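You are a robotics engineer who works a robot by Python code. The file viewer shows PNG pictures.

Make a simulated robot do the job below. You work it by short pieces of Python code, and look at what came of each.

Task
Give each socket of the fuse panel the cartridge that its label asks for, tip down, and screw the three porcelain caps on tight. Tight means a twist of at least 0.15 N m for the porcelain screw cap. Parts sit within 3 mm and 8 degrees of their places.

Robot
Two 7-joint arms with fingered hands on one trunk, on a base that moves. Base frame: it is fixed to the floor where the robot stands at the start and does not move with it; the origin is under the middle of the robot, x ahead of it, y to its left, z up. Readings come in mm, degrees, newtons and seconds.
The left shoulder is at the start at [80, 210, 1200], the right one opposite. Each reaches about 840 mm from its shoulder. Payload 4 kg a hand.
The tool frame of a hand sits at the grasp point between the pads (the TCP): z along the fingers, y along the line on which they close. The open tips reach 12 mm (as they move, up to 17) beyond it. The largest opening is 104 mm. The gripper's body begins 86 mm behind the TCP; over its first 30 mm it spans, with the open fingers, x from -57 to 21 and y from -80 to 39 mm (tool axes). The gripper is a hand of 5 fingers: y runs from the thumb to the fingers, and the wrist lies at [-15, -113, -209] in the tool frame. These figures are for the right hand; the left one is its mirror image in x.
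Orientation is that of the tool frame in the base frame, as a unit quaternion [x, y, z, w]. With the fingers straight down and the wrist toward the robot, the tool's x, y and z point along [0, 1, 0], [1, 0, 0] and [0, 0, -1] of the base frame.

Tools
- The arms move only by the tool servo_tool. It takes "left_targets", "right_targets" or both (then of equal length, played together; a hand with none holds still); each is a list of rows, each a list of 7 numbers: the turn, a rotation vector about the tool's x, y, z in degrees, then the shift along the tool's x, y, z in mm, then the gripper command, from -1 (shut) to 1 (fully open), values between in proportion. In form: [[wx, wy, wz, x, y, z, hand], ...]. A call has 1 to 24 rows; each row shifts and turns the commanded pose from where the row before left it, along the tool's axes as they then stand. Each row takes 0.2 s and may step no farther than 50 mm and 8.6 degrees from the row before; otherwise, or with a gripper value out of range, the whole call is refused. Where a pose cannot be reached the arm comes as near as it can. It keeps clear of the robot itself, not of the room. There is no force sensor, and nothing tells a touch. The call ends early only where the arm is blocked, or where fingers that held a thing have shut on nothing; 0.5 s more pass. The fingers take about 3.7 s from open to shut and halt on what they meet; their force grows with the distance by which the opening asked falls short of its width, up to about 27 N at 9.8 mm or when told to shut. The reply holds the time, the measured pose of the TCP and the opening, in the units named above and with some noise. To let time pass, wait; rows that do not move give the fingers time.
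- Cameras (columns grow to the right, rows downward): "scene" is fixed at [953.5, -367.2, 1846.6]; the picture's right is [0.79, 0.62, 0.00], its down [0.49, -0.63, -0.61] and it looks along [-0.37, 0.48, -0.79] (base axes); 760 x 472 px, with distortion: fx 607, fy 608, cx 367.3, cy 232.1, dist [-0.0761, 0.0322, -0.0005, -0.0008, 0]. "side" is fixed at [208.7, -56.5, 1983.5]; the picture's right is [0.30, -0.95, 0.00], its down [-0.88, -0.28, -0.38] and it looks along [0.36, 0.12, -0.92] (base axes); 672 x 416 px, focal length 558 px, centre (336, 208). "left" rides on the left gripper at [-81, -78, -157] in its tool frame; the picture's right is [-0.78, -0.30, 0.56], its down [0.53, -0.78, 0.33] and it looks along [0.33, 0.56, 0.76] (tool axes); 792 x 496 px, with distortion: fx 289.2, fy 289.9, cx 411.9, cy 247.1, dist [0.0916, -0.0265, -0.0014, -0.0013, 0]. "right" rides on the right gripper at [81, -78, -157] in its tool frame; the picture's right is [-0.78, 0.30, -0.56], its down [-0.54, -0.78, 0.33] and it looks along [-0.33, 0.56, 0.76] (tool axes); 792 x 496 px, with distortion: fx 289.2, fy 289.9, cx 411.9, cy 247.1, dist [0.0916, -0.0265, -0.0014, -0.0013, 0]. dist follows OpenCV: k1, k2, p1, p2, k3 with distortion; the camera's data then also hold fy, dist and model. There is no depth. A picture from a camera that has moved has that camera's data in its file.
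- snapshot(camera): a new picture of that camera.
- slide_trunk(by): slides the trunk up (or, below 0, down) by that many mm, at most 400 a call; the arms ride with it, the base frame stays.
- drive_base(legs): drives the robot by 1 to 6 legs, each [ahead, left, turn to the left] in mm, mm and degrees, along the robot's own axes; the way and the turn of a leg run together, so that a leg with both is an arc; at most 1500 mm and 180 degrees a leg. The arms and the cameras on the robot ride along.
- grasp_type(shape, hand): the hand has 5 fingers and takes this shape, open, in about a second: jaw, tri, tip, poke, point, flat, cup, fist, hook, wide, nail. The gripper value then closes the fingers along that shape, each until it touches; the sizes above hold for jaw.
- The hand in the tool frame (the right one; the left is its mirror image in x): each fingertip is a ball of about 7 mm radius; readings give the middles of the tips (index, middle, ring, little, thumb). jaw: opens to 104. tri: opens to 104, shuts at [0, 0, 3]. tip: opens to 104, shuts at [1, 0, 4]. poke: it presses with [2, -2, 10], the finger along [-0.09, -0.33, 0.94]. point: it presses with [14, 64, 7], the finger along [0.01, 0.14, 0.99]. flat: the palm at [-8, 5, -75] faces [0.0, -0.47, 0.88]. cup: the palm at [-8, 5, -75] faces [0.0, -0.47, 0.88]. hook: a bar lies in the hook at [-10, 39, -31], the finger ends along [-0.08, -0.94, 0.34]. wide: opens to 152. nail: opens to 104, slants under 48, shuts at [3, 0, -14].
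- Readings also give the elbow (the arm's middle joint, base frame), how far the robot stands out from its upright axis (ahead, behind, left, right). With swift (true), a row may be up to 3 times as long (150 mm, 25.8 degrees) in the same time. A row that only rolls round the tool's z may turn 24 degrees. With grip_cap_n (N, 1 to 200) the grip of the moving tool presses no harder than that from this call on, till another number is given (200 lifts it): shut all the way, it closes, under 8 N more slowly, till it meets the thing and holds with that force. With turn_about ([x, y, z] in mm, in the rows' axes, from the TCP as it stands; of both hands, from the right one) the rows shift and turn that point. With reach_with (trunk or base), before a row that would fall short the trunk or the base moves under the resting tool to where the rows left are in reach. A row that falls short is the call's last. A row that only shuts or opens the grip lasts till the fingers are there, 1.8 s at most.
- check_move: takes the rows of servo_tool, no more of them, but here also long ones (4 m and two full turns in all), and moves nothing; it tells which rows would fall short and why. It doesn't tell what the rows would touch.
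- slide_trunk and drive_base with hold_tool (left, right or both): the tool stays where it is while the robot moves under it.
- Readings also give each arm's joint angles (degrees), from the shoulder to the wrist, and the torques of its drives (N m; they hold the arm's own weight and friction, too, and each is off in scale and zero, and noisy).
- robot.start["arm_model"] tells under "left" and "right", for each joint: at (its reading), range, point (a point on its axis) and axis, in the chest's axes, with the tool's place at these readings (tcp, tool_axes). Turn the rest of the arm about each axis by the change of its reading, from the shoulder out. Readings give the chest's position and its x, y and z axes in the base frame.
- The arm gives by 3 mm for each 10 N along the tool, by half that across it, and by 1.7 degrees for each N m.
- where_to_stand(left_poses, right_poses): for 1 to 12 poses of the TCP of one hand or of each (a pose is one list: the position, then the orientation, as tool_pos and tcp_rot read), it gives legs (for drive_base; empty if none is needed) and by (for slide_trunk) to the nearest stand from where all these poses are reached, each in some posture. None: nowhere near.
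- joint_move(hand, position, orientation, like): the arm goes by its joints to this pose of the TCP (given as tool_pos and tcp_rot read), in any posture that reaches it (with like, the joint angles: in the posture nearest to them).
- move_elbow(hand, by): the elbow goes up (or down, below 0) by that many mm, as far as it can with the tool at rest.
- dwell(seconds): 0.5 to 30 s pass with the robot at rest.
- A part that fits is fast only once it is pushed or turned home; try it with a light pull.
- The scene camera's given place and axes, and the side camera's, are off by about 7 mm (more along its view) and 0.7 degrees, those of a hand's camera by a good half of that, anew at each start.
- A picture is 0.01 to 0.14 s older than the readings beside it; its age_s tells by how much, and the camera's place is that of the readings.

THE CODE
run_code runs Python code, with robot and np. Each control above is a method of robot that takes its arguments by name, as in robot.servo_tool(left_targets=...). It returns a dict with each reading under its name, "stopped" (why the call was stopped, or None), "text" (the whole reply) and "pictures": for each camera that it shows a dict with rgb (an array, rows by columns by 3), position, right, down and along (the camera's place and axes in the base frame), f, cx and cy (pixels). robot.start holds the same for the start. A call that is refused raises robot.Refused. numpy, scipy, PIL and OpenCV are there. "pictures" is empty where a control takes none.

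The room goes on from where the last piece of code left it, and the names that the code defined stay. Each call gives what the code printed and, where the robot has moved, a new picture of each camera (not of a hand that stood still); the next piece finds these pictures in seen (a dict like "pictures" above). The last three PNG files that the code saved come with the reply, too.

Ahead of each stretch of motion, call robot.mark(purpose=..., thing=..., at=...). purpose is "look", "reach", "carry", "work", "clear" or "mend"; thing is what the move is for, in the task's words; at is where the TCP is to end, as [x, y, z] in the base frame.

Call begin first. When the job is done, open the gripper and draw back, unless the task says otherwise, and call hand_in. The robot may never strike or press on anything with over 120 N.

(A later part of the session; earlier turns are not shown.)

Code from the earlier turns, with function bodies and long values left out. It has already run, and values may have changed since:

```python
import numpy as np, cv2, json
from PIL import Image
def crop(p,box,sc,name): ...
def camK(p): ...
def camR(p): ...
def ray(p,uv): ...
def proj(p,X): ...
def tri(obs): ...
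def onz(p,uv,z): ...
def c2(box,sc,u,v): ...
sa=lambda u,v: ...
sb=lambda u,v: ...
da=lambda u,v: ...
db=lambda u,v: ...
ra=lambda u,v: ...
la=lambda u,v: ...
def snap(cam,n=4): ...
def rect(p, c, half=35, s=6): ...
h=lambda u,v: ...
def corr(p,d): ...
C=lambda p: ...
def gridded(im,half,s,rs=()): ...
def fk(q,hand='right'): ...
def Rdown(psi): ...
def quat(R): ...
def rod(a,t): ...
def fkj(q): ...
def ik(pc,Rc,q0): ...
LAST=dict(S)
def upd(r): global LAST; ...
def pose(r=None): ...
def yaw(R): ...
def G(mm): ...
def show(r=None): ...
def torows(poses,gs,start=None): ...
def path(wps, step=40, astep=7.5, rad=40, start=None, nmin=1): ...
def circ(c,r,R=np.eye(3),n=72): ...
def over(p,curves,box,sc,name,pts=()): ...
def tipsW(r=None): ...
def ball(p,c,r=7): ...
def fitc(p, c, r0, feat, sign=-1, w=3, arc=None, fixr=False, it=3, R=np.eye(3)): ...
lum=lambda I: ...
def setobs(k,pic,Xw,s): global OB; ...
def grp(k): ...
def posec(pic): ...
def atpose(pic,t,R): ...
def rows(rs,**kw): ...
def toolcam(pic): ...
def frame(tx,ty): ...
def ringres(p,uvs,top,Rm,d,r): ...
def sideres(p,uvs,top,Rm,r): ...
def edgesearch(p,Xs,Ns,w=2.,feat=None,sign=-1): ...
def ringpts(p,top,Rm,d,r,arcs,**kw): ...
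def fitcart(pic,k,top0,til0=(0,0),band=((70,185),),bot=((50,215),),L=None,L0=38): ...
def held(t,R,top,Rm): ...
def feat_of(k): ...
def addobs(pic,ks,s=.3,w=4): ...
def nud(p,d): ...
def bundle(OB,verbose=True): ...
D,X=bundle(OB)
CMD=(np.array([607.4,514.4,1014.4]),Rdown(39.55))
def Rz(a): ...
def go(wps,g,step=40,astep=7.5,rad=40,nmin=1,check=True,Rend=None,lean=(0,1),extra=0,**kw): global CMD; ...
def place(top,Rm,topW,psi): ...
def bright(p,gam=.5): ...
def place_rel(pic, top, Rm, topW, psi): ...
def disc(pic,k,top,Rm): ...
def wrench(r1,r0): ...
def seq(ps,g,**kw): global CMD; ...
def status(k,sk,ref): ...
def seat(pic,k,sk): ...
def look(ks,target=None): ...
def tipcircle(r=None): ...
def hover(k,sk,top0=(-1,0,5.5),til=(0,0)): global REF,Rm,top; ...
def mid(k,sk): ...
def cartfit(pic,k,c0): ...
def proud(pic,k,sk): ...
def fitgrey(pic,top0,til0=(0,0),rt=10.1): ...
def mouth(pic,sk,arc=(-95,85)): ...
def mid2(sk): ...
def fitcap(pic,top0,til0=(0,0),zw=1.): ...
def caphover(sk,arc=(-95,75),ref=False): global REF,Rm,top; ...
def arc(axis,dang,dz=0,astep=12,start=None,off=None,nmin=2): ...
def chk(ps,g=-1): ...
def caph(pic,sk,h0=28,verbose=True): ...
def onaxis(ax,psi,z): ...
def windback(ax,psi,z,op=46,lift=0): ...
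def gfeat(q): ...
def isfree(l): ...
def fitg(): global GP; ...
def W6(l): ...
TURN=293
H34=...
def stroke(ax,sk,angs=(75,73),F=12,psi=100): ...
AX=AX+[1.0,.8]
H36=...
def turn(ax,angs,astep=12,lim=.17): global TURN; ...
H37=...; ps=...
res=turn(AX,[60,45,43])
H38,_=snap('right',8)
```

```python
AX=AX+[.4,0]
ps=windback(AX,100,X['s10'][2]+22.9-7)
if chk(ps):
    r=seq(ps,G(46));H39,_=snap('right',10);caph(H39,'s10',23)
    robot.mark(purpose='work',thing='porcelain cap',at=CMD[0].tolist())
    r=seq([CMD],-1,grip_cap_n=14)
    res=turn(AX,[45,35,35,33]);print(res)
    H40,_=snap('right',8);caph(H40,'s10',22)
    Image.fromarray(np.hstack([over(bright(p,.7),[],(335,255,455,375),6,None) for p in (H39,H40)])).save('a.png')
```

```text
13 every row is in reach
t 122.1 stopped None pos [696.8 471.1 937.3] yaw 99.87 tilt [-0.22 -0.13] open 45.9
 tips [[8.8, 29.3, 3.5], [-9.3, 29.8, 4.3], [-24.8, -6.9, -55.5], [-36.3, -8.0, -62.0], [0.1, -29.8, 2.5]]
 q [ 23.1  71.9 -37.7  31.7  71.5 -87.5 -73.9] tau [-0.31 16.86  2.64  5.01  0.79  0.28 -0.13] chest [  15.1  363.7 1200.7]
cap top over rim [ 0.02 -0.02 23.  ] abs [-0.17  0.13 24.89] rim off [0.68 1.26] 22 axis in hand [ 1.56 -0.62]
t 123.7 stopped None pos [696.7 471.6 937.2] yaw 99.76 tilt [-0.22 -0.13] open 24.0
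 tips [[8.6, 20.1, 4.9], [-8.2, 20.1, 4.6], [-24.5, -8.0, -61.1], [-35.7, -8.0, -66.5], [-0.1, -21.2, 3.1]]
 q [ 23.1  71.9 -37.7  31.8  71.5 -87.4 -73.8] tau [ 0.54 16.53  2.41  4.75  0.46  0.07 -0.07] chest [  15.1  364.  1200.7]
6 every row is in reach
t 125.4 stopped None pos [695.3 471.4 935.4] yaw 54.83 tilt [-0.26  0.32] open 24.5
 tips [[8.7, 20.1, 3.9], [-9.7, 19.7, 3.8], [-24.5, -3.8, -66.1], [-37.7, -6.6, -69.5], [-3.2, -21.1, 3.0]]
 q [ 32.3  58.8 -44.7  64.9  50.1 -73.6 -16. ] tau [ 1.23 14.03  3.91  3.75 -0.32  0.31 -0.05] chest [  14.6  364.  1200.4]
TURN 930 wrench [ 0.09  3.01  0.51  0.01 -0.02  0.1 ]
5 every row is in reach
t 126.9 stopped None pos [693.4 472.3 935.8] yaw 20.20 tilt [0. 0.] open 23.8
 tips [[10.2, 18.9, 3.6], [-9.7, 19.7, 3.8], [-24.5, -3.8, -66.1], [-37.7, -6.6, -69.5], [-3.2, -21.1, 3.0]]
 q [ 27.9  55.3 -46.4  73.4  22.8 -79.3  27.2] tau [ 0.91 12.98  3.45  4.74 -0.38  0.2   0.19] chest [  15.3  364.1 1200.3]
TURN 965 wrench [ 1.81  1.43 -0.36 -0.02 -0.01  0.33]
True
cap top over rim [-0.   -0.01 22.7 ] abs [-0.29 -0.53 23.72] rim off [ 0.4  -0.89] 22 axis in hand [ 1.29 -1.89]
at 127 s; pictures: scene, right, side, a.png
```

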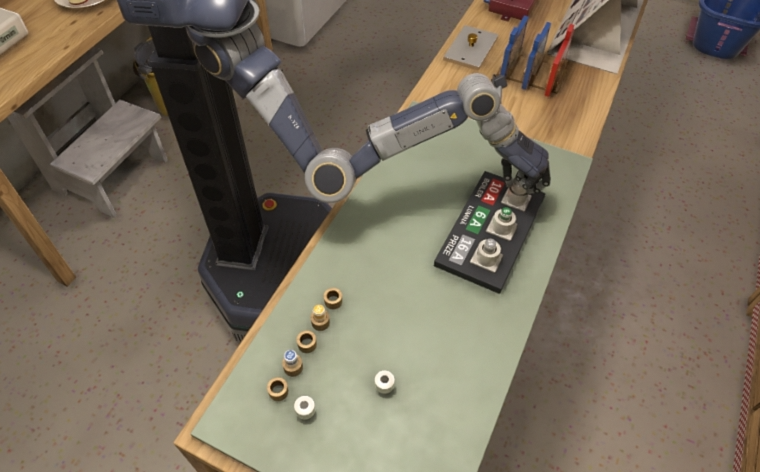

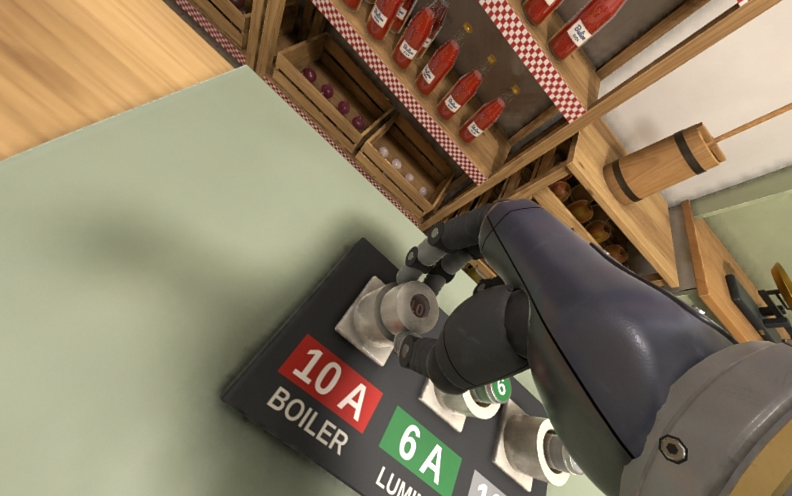

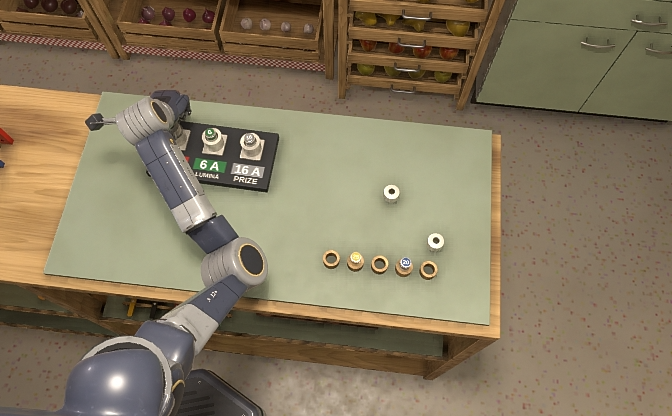

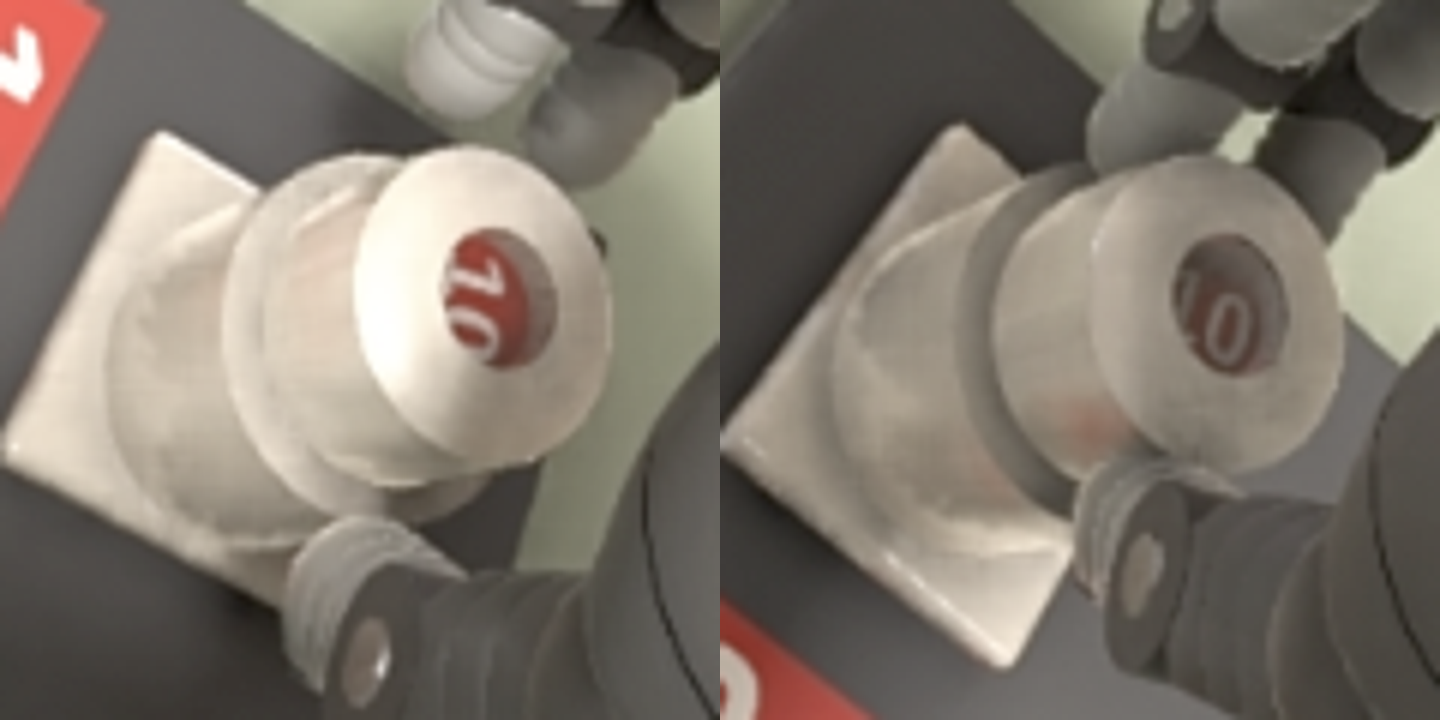

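```python
def twist(n=3):
    ws=[W6(LAST)[0]]
    for i in range(n): r=upd(robot.dwell(seconds=.5));ws.append(W6(r)[0])
    ws=np.array(ws);print('Mz',ws[:,5],'mean',ws.mean(0),'tips',np.array(LAST['right_fingertips'])[[0,1,4]].tolist());return ws[:,5].mean()
twist(4)
```

```text
Mz [0.33 0.29 0.39 0.4  0.38] mean [ 0.03  0.81 -0.87 -0.   -0.01  0.35] tips [[10.2, 18.9, 3.6], [-9.7, 19.7, 3.8], [-3.2, -21.1, 3.0]]
at 129 s; pictures: scene, side
```

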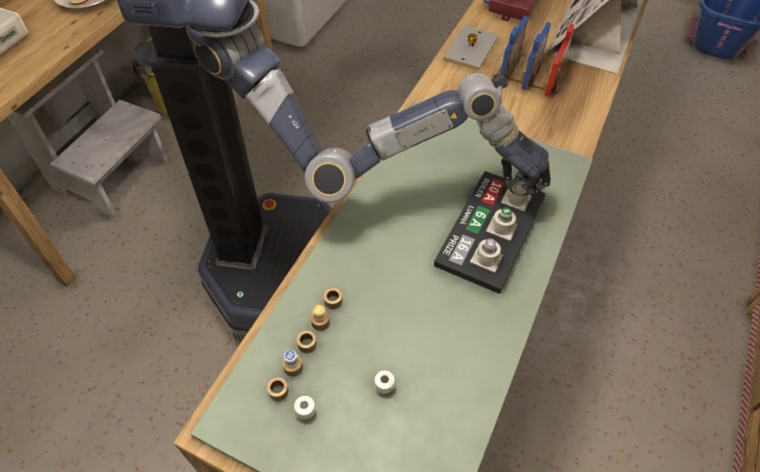

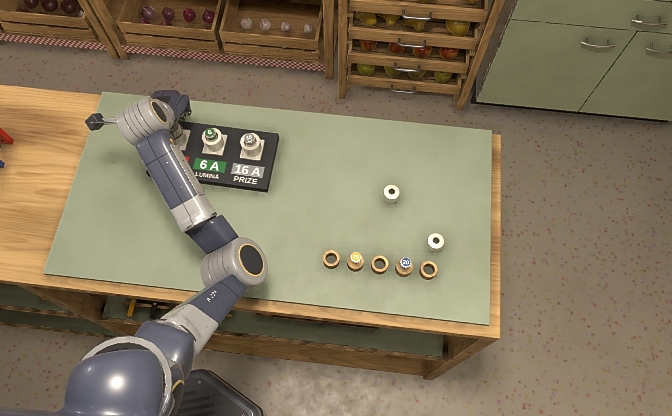

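```python
p0=CMD[0]
robot.mark(purpose='clear',thing='porcelain cap',at=[p0[0],p0[1],980])
r=seq([CMD],G(48))
H41,_=snap('right',8);caph(H41,'s10',22.5)
c=X['wM'];robot.mark(purpose='reach',thing='porcelain cap',at=(c-[0,0,7]).tolist())
r=go([[p0[0],p0[1],1000,20],[c[0],c[1]+5,985,10],[c[0],c[1],914,10]],G(48),step=45,rad=40)
H42,t,o=look(['wM'])
```

```text
t 130.4 stopped None pos [693.9 471.9 936.2] yaw 19.54 tilt [0. 0.] open 47.5
 tips [[8.7, 30.5, 4.1], [-9.9, 31.0, 3.2], [-24.3, -7.3, -56.9], [-36.8, -8.1, -63.0], [0.0, -32.0, 3.3]]
 q [ 27.7  55.5 -46.4  73.1  22.5 -79.5  27.7] tau [ 0.2  13.87  3.29  4.94 -0.41  0.72 -0.01] chest [  14.9  363.7 1200.3]
cap top over rim [ 0.09  0.16 22.37] abs [-0.17 -0.32 22.53] rim off [-0.16 -0.54] 22 axis in hand [ 0.49 -0.89]
17 check: every row is in reach
t 134.7 stopped None pos [709.7 -20.2 915.4] yaw 9.82 tilt [-0.13 -0.34] open 47.5
 tips [[7.8, 31.3, 3.8], [-8.1, 31.2, 4.3], [-24.3, -7.3, -56.9], [-37.6, -8.4, -62.2], [0.0, -32.0, 3.3]]
 q [ 75.8  55.  -29.9  59.4  43.5 -76.3 -29.7] tau [ 0.33 14.6   2.27  6.09  0.39  0.66 -0.06] chest [  15.2  361.6 1200.7]
cmd [713.28 -19.89 914.  ] cam [709.35 -21.7  915.54] yaw 9.81
wM [712.15 -19.58 891.58] d [-1.13  0.31] r 7.37 e 0.10 n 72 rel [  2.8    2.12 -23.96]
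at 135 s; pictures: scene, right, side
```

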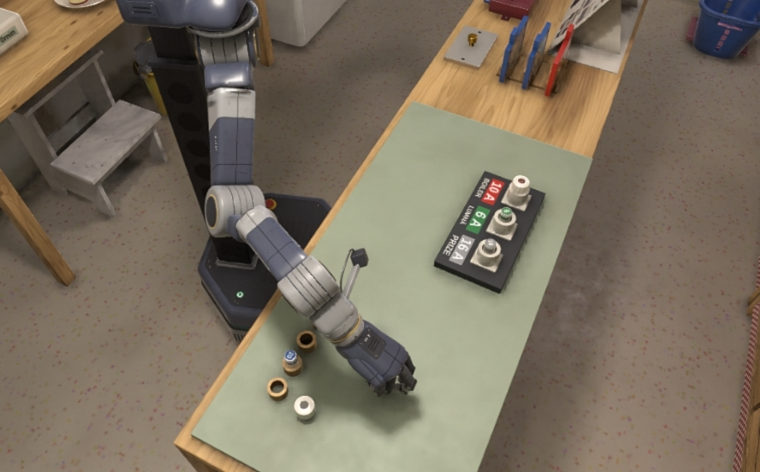

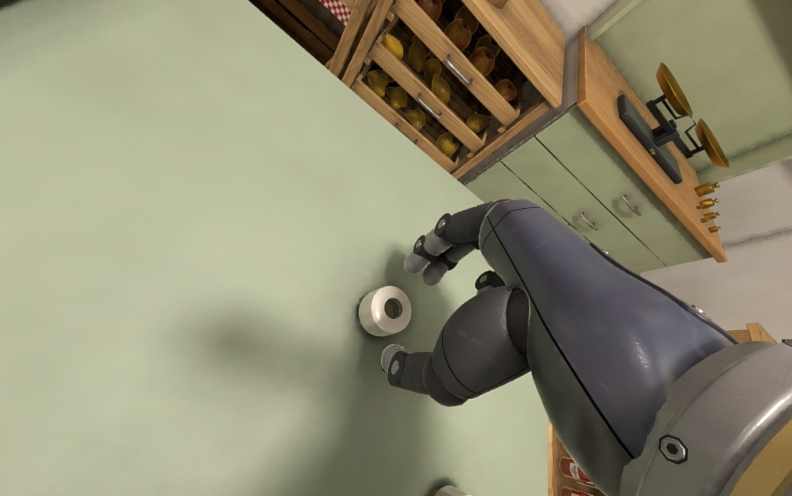

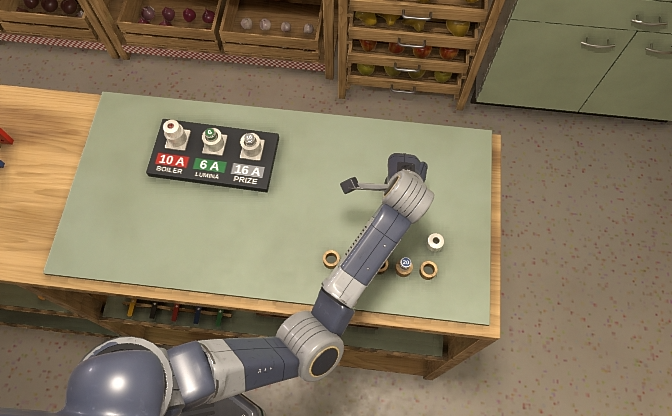

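```python
CMD=(CMD[0]+[-2.8,-1.3,1.5],frame(-.1,-.2).T@Rdown(9.8))
print(np.degrees(CMD[1][:2,2]))
tg=CMD[0]+(o['wM']-t)-Rz(10)@[.5,.3,0]+[0,0,-6.8]
r=go([[*tg,10]],G(46),step=18,check=False)
r=seq([CMD],-1,grip_cap_n=10)
H43,_=snap('right',10);print(CMD[0],posec(H43)[0],tipcircle())
top,Rm,im=fitcap(H43,[1,0,6.8]);Image.fromarray(im).save('a.png')
```

```text
[-0.1 -0.2]
t 136.3 stopped None pos [712.8 -19.8 885.4] yaw 9.98 tilt [0.07 0.09] open 46.6
 tips [[7.6, 30.0, 3.9], [-7.9, 29.8, 3.8], [-24.3, -7.3, -56.9], [-37.6, -8.4, -62.2], [0.4, -31.0, 2.2]]
 q [ 76.   52.9 -31.5  57.1  44.3 -71.9 -31.3] tau [ 0.26 14.38  2.44  5.65  0.48  0.75  0.02] chest [  15.3  361.8 1200.5]
t 138.0 stopped None pos [712.9 -19.8 885.8] yaw 9.98 tilt [0.07 0.09] open 24.1
 tips [[8.5, 18.1, 5.0], [-9.1, 17.7, 3.7], [-25.8, -7.1, -61.5], [-36.7, -6.7, -66.7], [0.3, -24.5, 2.9]]
 q [ 76.   52.9 -31.5  57.1  44.3 -71.9 -31.2] tau [-0.18 14.37  2.56  5.94  0.44  0.56 -0.04] chest [  15.2  361.7 1200.5]
[712.84 -19.46 884.74] [712.06 -19.12 886.17] [ 0.16 -2.38 22.12]
cap top [-1.16 -0.57  5.48] tilt [-0.05  0.26] res 0.07 45 35 14 end [ -1.13  -0.71 -25.52]
at 138 s; pictures: scene, right, side, a.png
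```

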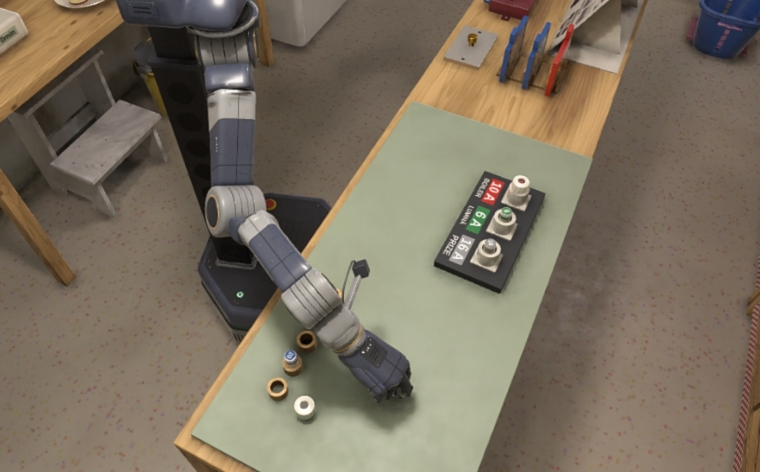

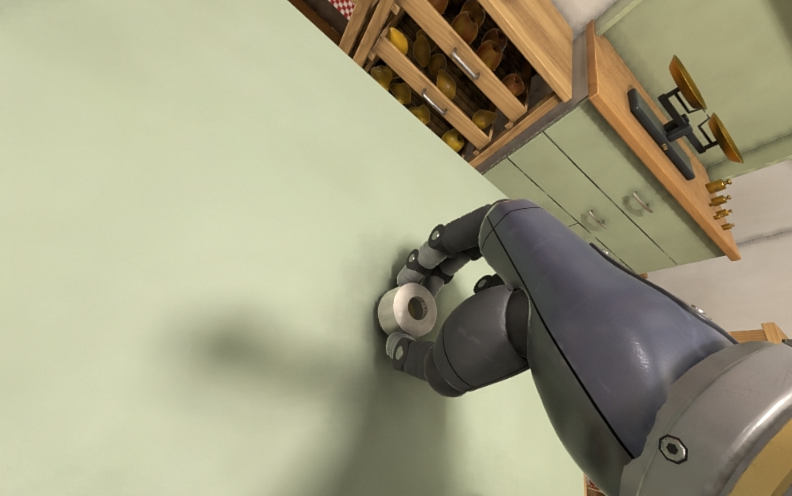

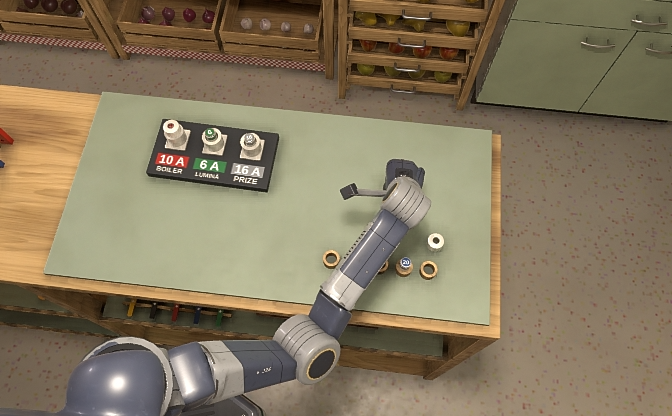

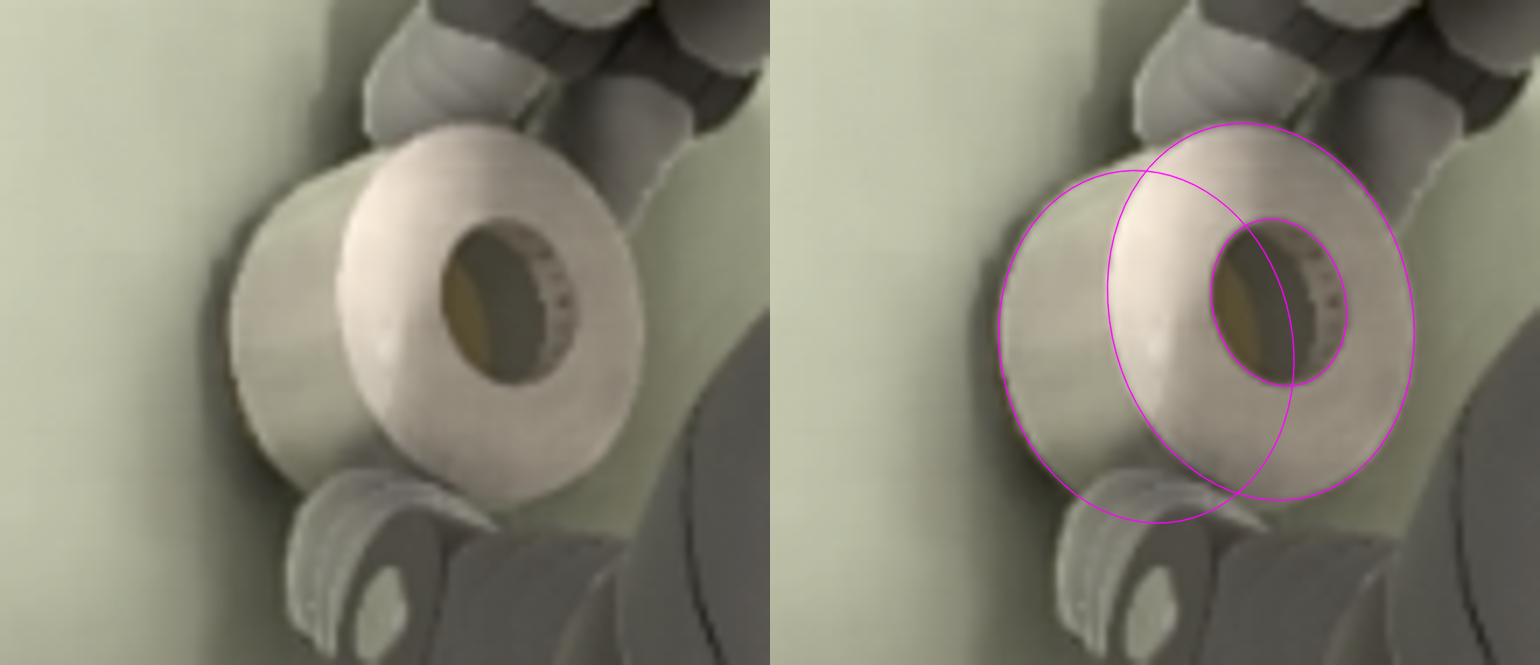

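```python
s=X['s6'];p0=CMD[0];PS=102
robot.mark(purpose='carry',thing='porcelain cap',at=(s+[0,0,25]).tolist())
q=s-Rz(PS)@np.r_[top[:2],0]
r=go([[p0[0],p0[1]+5,985,16],[q[0],q[1]-5,1003,PS-3],[q[0],q[1],969,PS]],-1,step=40,astep=8,rad=35)
if r: H44,e=caphover('s6',ref=True)
```

```text
17 check: every row is in reach
t 142.5 stopped None pos [708.3 387.7 971.2] yaw 101.82 tilt [-0.02  0.23] open 24.3
 tips [[8.5, 18.1, 5.0], [-9.1, 17.7, 3.7], [-24.6, -4.3, -64.7], [-37.4, -5.0, -71.0], [0.3, -24.5, 2.9]]
 q [ 31.5  74.7 -35.5  33.   72.3 -96.9 -79.7] tau [ 0.42 16.48  2.66  4.81  0.89  0.06 -0.02] chest [  15.   364.3 1199.5]
cmd [707.91 388.97 969.  ] cam [708.42 386.96 972.33] force [0. 0. 0.]
cap top [-1.05 -0.66  5.15] tilt [0.59 0.6 ] res 0.07 45 31 14 end [ -1.37  -0.98 -25.85]
mouth (array([709.25, 387.56, 918.37]), np.float64(13.8), np.float64(0.0971465368942086), 43) [ 0.54 -0.39  0.  ]
cap end rel [ 0.42 -1.61 28.11] axis [-0.73  0.15]
at 143 s; pictures: scene, right, side, a.png
```

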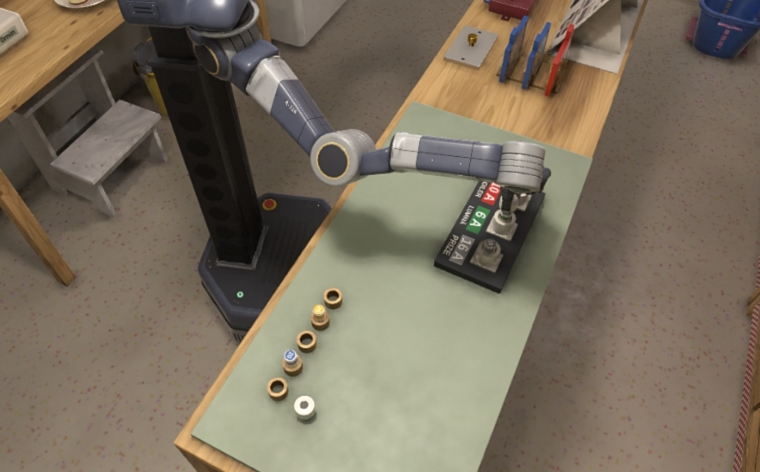

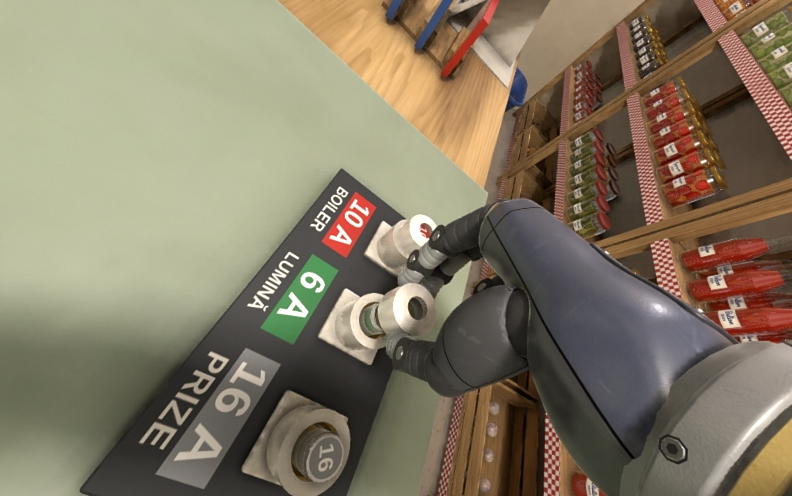

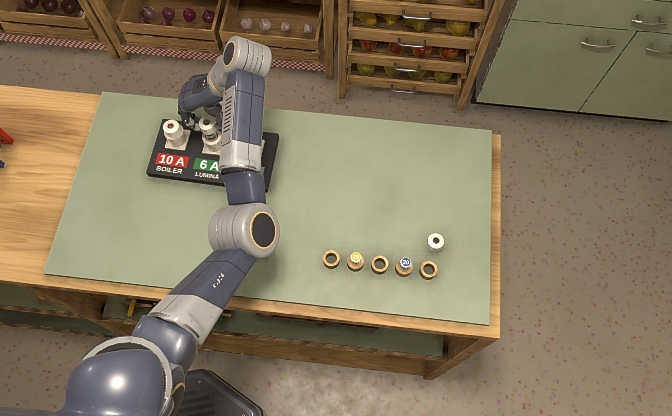

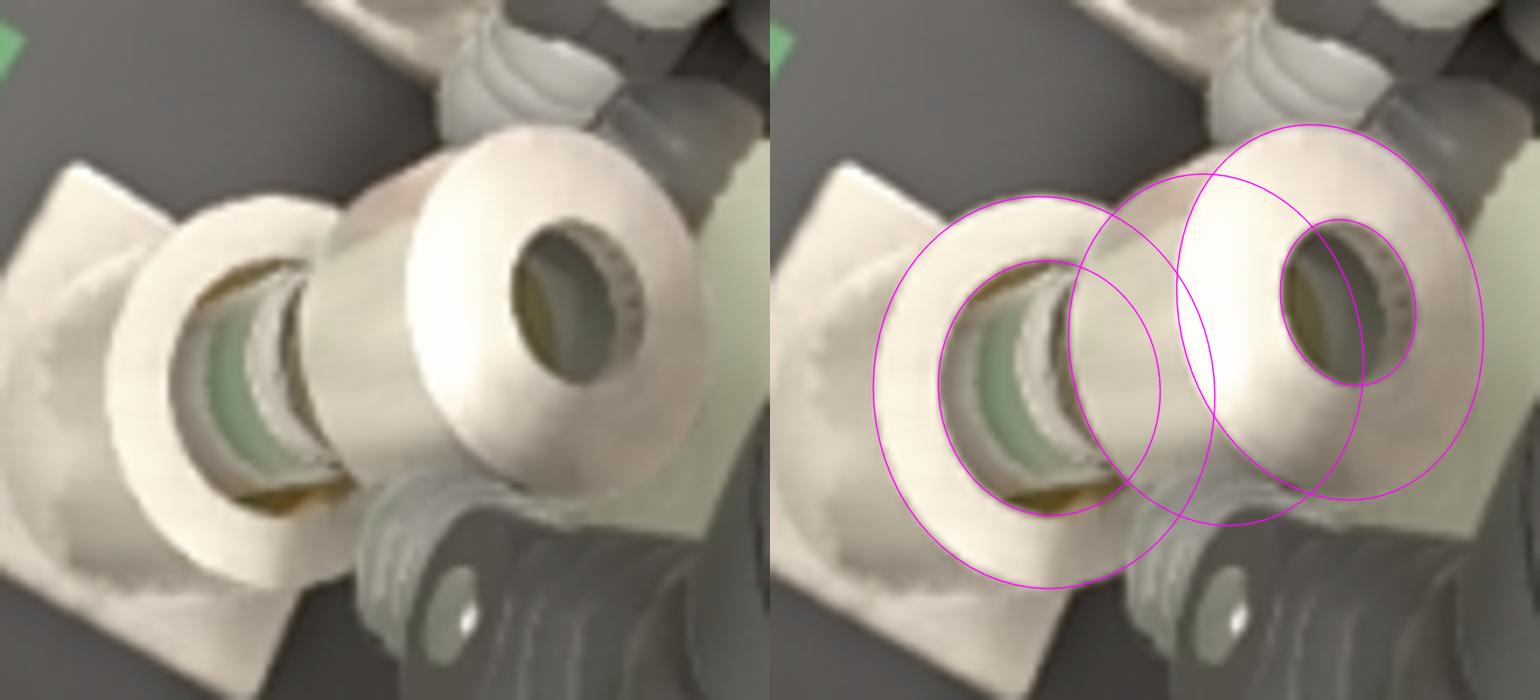

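```python
R0=CMD[1];p0=CMD[0]+[-.9,1.5,0]
r=seq([(p0-[0,0,d],R0) for d in (2,5.5,9,13,18,22.5)],-1)
H45,e=caphover('s6',(-60,50));print(W6(LAST)[0])
```

```text
t 144.0 stopped None pos [705.8 388.9 948.9] yaw 101.71 tilt [-0.02  0.23] open 24.5
 tips [[7.6, 18.8, 5.3], [-9.1, 17.7, 3.7], [-24.6, -4.3, -64.7], [-37.4, -5.0, -71.0], [0.3, -24.5, 2.9]]
 q [ 31.6  72.  -35.7  33.8  71.5 -95.2 -80.6] tau [ 0.43 16.1   2.41  5.33  0.89  0.05 -0.01] chest [  15.4  364.3 1199.4]
cmd [707.01 390.47 946.5 ] cam [705.1  388.29 947.36] force [ 0.07 -0.03 -0.16]
cap top [-1.13 -0.5   5.14] tilt [0.43 1.61] res 0.07 45 35 14 end [ -1.36  -1.37 -25.84]
mouth (array([708.22, 386.18, 918.37]), np.float64(13.8), np.float64(0.08974450023510716), 21) [-0.49 -1.78  0.  ]
cap end rel [-1.52  1.16  3.14] axis [-1.63 -0.16]
[ 0.42  0.4  -1.07 -0.    0.01  0.01]
at 144 s; pictures: scene, right, side, a.png
```

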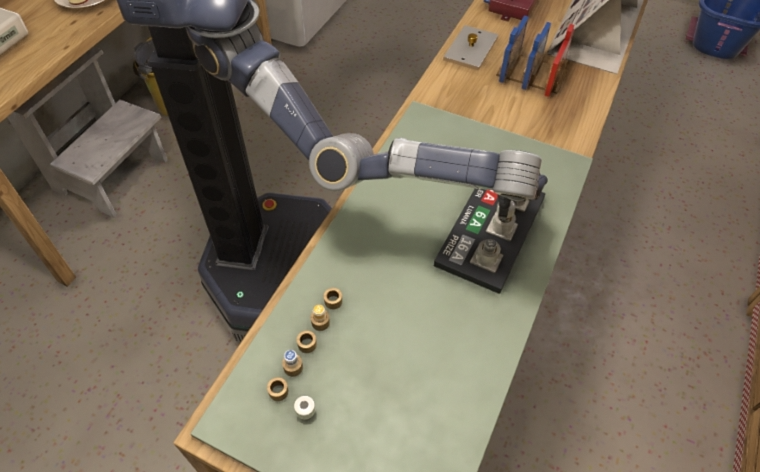

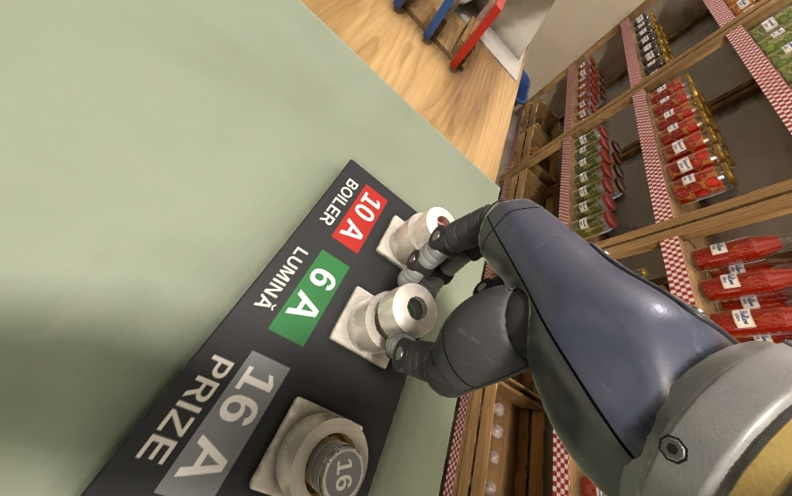

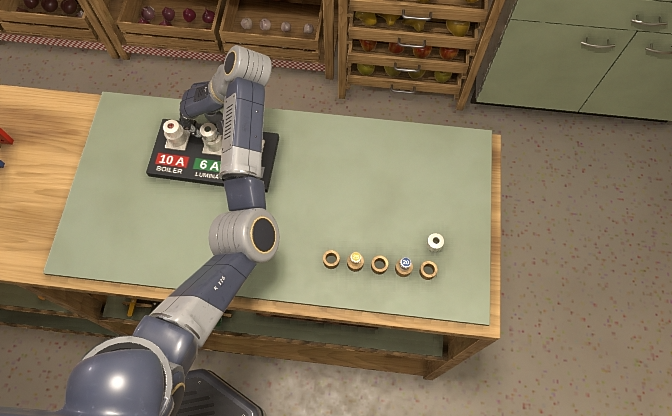

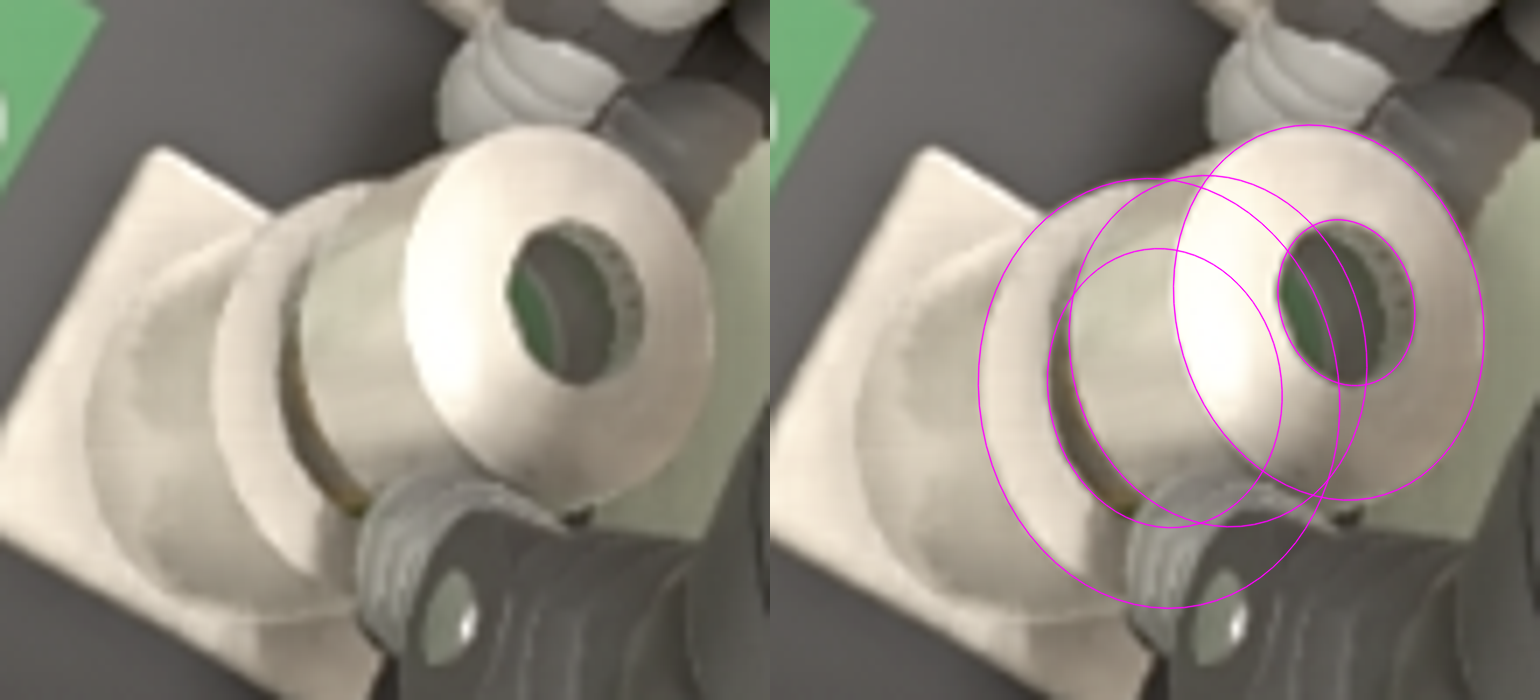

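```python
R0=frame(.8,0)@CMD[1];p0=CMD[0]+[1.9,-1.1,0]
r=seq([(p0-[0,0,d],R0) for d in (.5,2,4,6)],-1)
H46,e=caphover('s6',(-50,40));print(W6(LAST)[0]);caph(H46,'s6',31)
```

```text
t 145.2 stopped None pos [709.2 390.1 945.7] yaw 101.59 tilt [-0.5   0.41] open 24.6
 tips [[8.2, 18.0, 4.2], [-9.1, 17.7, 3.7], [-24.6, -4.3, -64.7], [-37.4, -5.0, -71.0], [0.3, -24.5, 2.9]]
 q [ 30.9  72.7 -35.5  30.9  71.6 -94.8 -82. ] tau [-0.38 14.81  1.41  3.62  0.33 -0.4  -0.02] chest [  14.5  364.4 1199.6]
cmd [708.91 389.37 940.5 ] cam [706.95 388.79 944.32] force [1.8  0.47 4.68]
cap top [-0.91 -1.61  5.2 ] tilt [0.24 0.6 ] res 0.07 45 35 14 end [ -1.04  -1.93 -25.8 ]
mouth (array([708.32, 387.61, 918.37]), np.float64(13.8), np.float64(0.09279875004439475), 23) [-0.39 -0.35  0.  ]
cap end rel [0.46 0.72 0.14] axis [-0.02 -0.25]
[ 1.75  0.83  3.18  0.04 -0.01 -0.05]
cap top over rim [-0.07  0.05 31.68] abs [-0.08  0.06 31.47] rim off [-0.11 -0.11] 22 axis in hand [-1.26 -1.42]
at 145 s; pictures: scene, right, side, a.png
```

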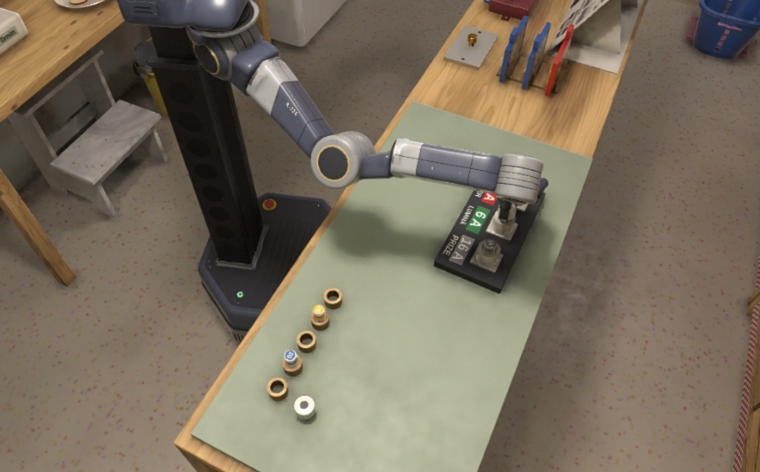

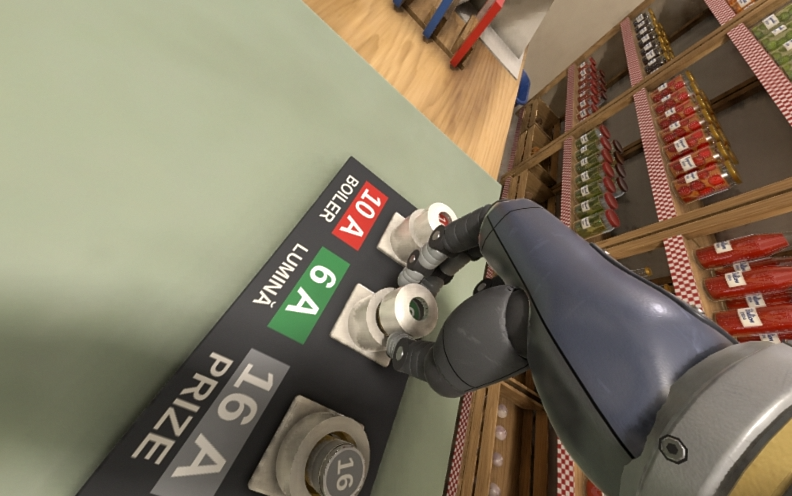

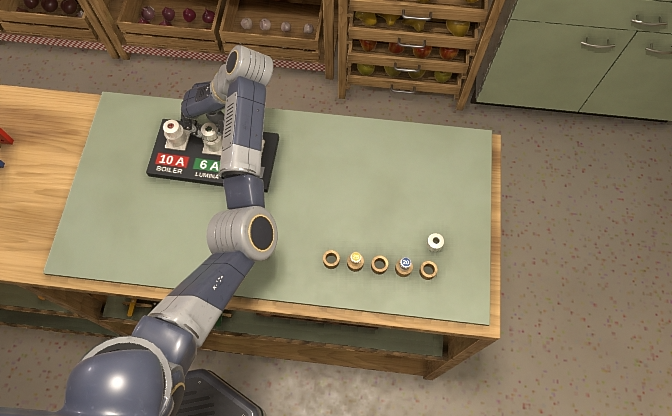

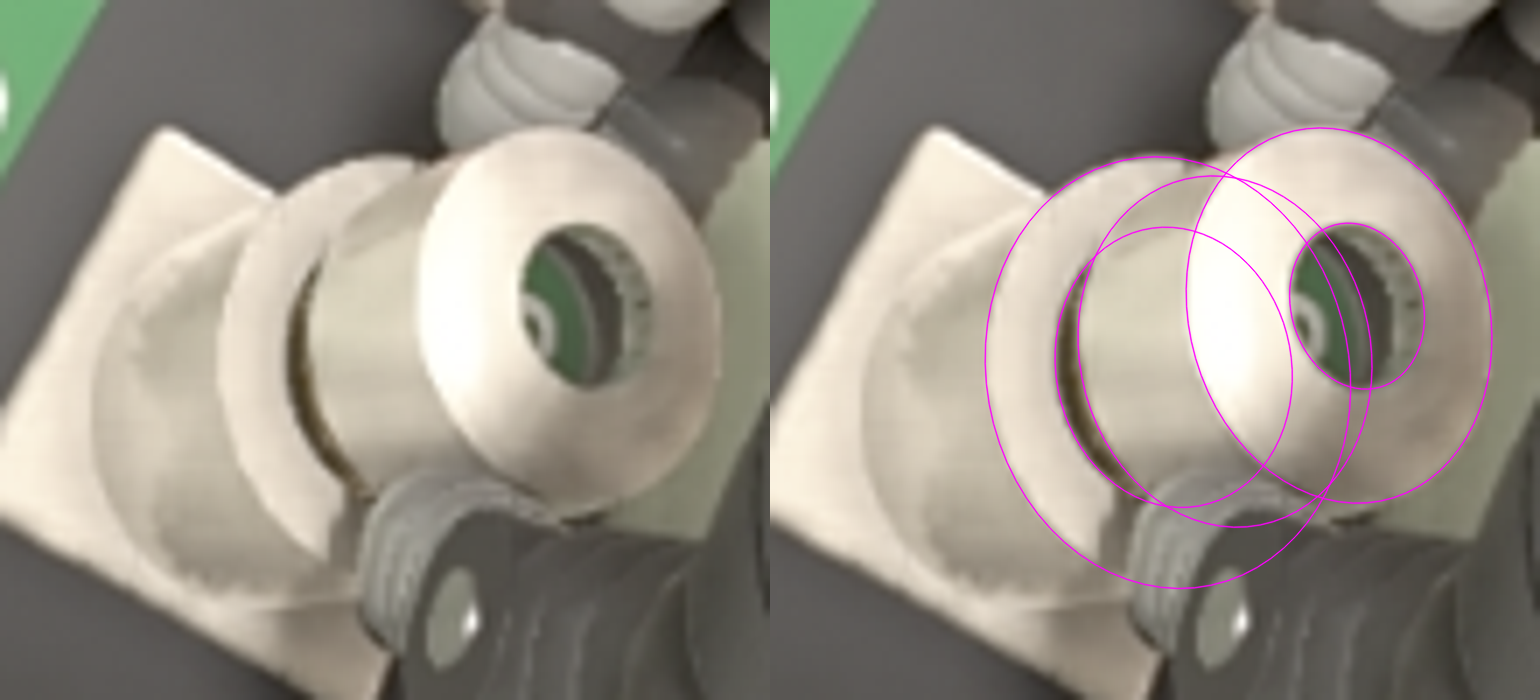

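```python
AX=np.array([710.5,388.9]);TURN=0;OFF=np.array([.6,0,0])
CMDs=(CMD[0]+[.2,.1,.6],CMD[1])
ps=arc(AX,-160,-1.6,12,start=CMDs)
robot.mark(purpose='work',thing='porcelain cap',at=ps[-1][0].tolist())
def back(sk,psi=102,zoff=-1.5):
    h_=31.6-TURN/100
    ps=windback(AX,psi,X[sk][2]+h_-6.7+zoff)
    if not chk(ps): return None
    r=seq(ps,G(46));Ha,_=snap('right',8);o=caph(Ha,sk,h_);print('expected',h_)
    over(bright(Ha,.7),[],(335,255,455,375),6,'a.png');return o
if chk(ps):
    r=seq(ps,-1);TURN=160;w=W6(r)[0];print(w)
    if not r['stopped'] and abs(w[5])<.2: back('s6')
```

```text
15 every row is in reach
t 148.4 stopped None pos [710.7 386.5 942.5] yaw -57.85 tilt [1.13 0.21] open 24.4
 tips [[8.7, 17.1, 3.2], [-9.1, 17.7, 3.7], [-24.6, -4.3, -64.7], [-37.4, -5.0, -71.0], [-1.1, -23.8, 3.0]]
 q [  14.3   62.8  -37.4   53.1   -5.  -110.    90. ] tau [-1.55 14.77  1.43  4.84 -0.17  0.63  0.02] chest [  15.2  362.7 1199.2]
[-1.26 -3.33  1.48  0.01 -0.   -0.  ]
14 every row is in reach
t 152.7 stopped None pos [709.8 387.1 943.8] yaw 102.17 tilt [-0.11 -0.01] open 47.5
 tips [[9.5, 31.0, 4.3], [-8.7, 29.8, 3.2], [-25.1, -6.6, -54.6], [-36.9, -8.2, -61.7], [-0.7, -32.2, 2.9]]
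 q [ 31.3  73.  -37.3  30.9  72.9 -94.4 -82.6] tau [ 0.44 15.99  2.19  4.97  0.79  0.12  0.02] chest [  15.1  363.9 1197.9]
cap top over rim [ 0.   -0.   30.15] abs [ 0.71 -0.52 30.67] rim off [ 0.94 -0.2 ] 22 axis in hand [ 1.52 -0.92]
expected 30.0
at 153 s; pictures: scene, right, side, a.png
```

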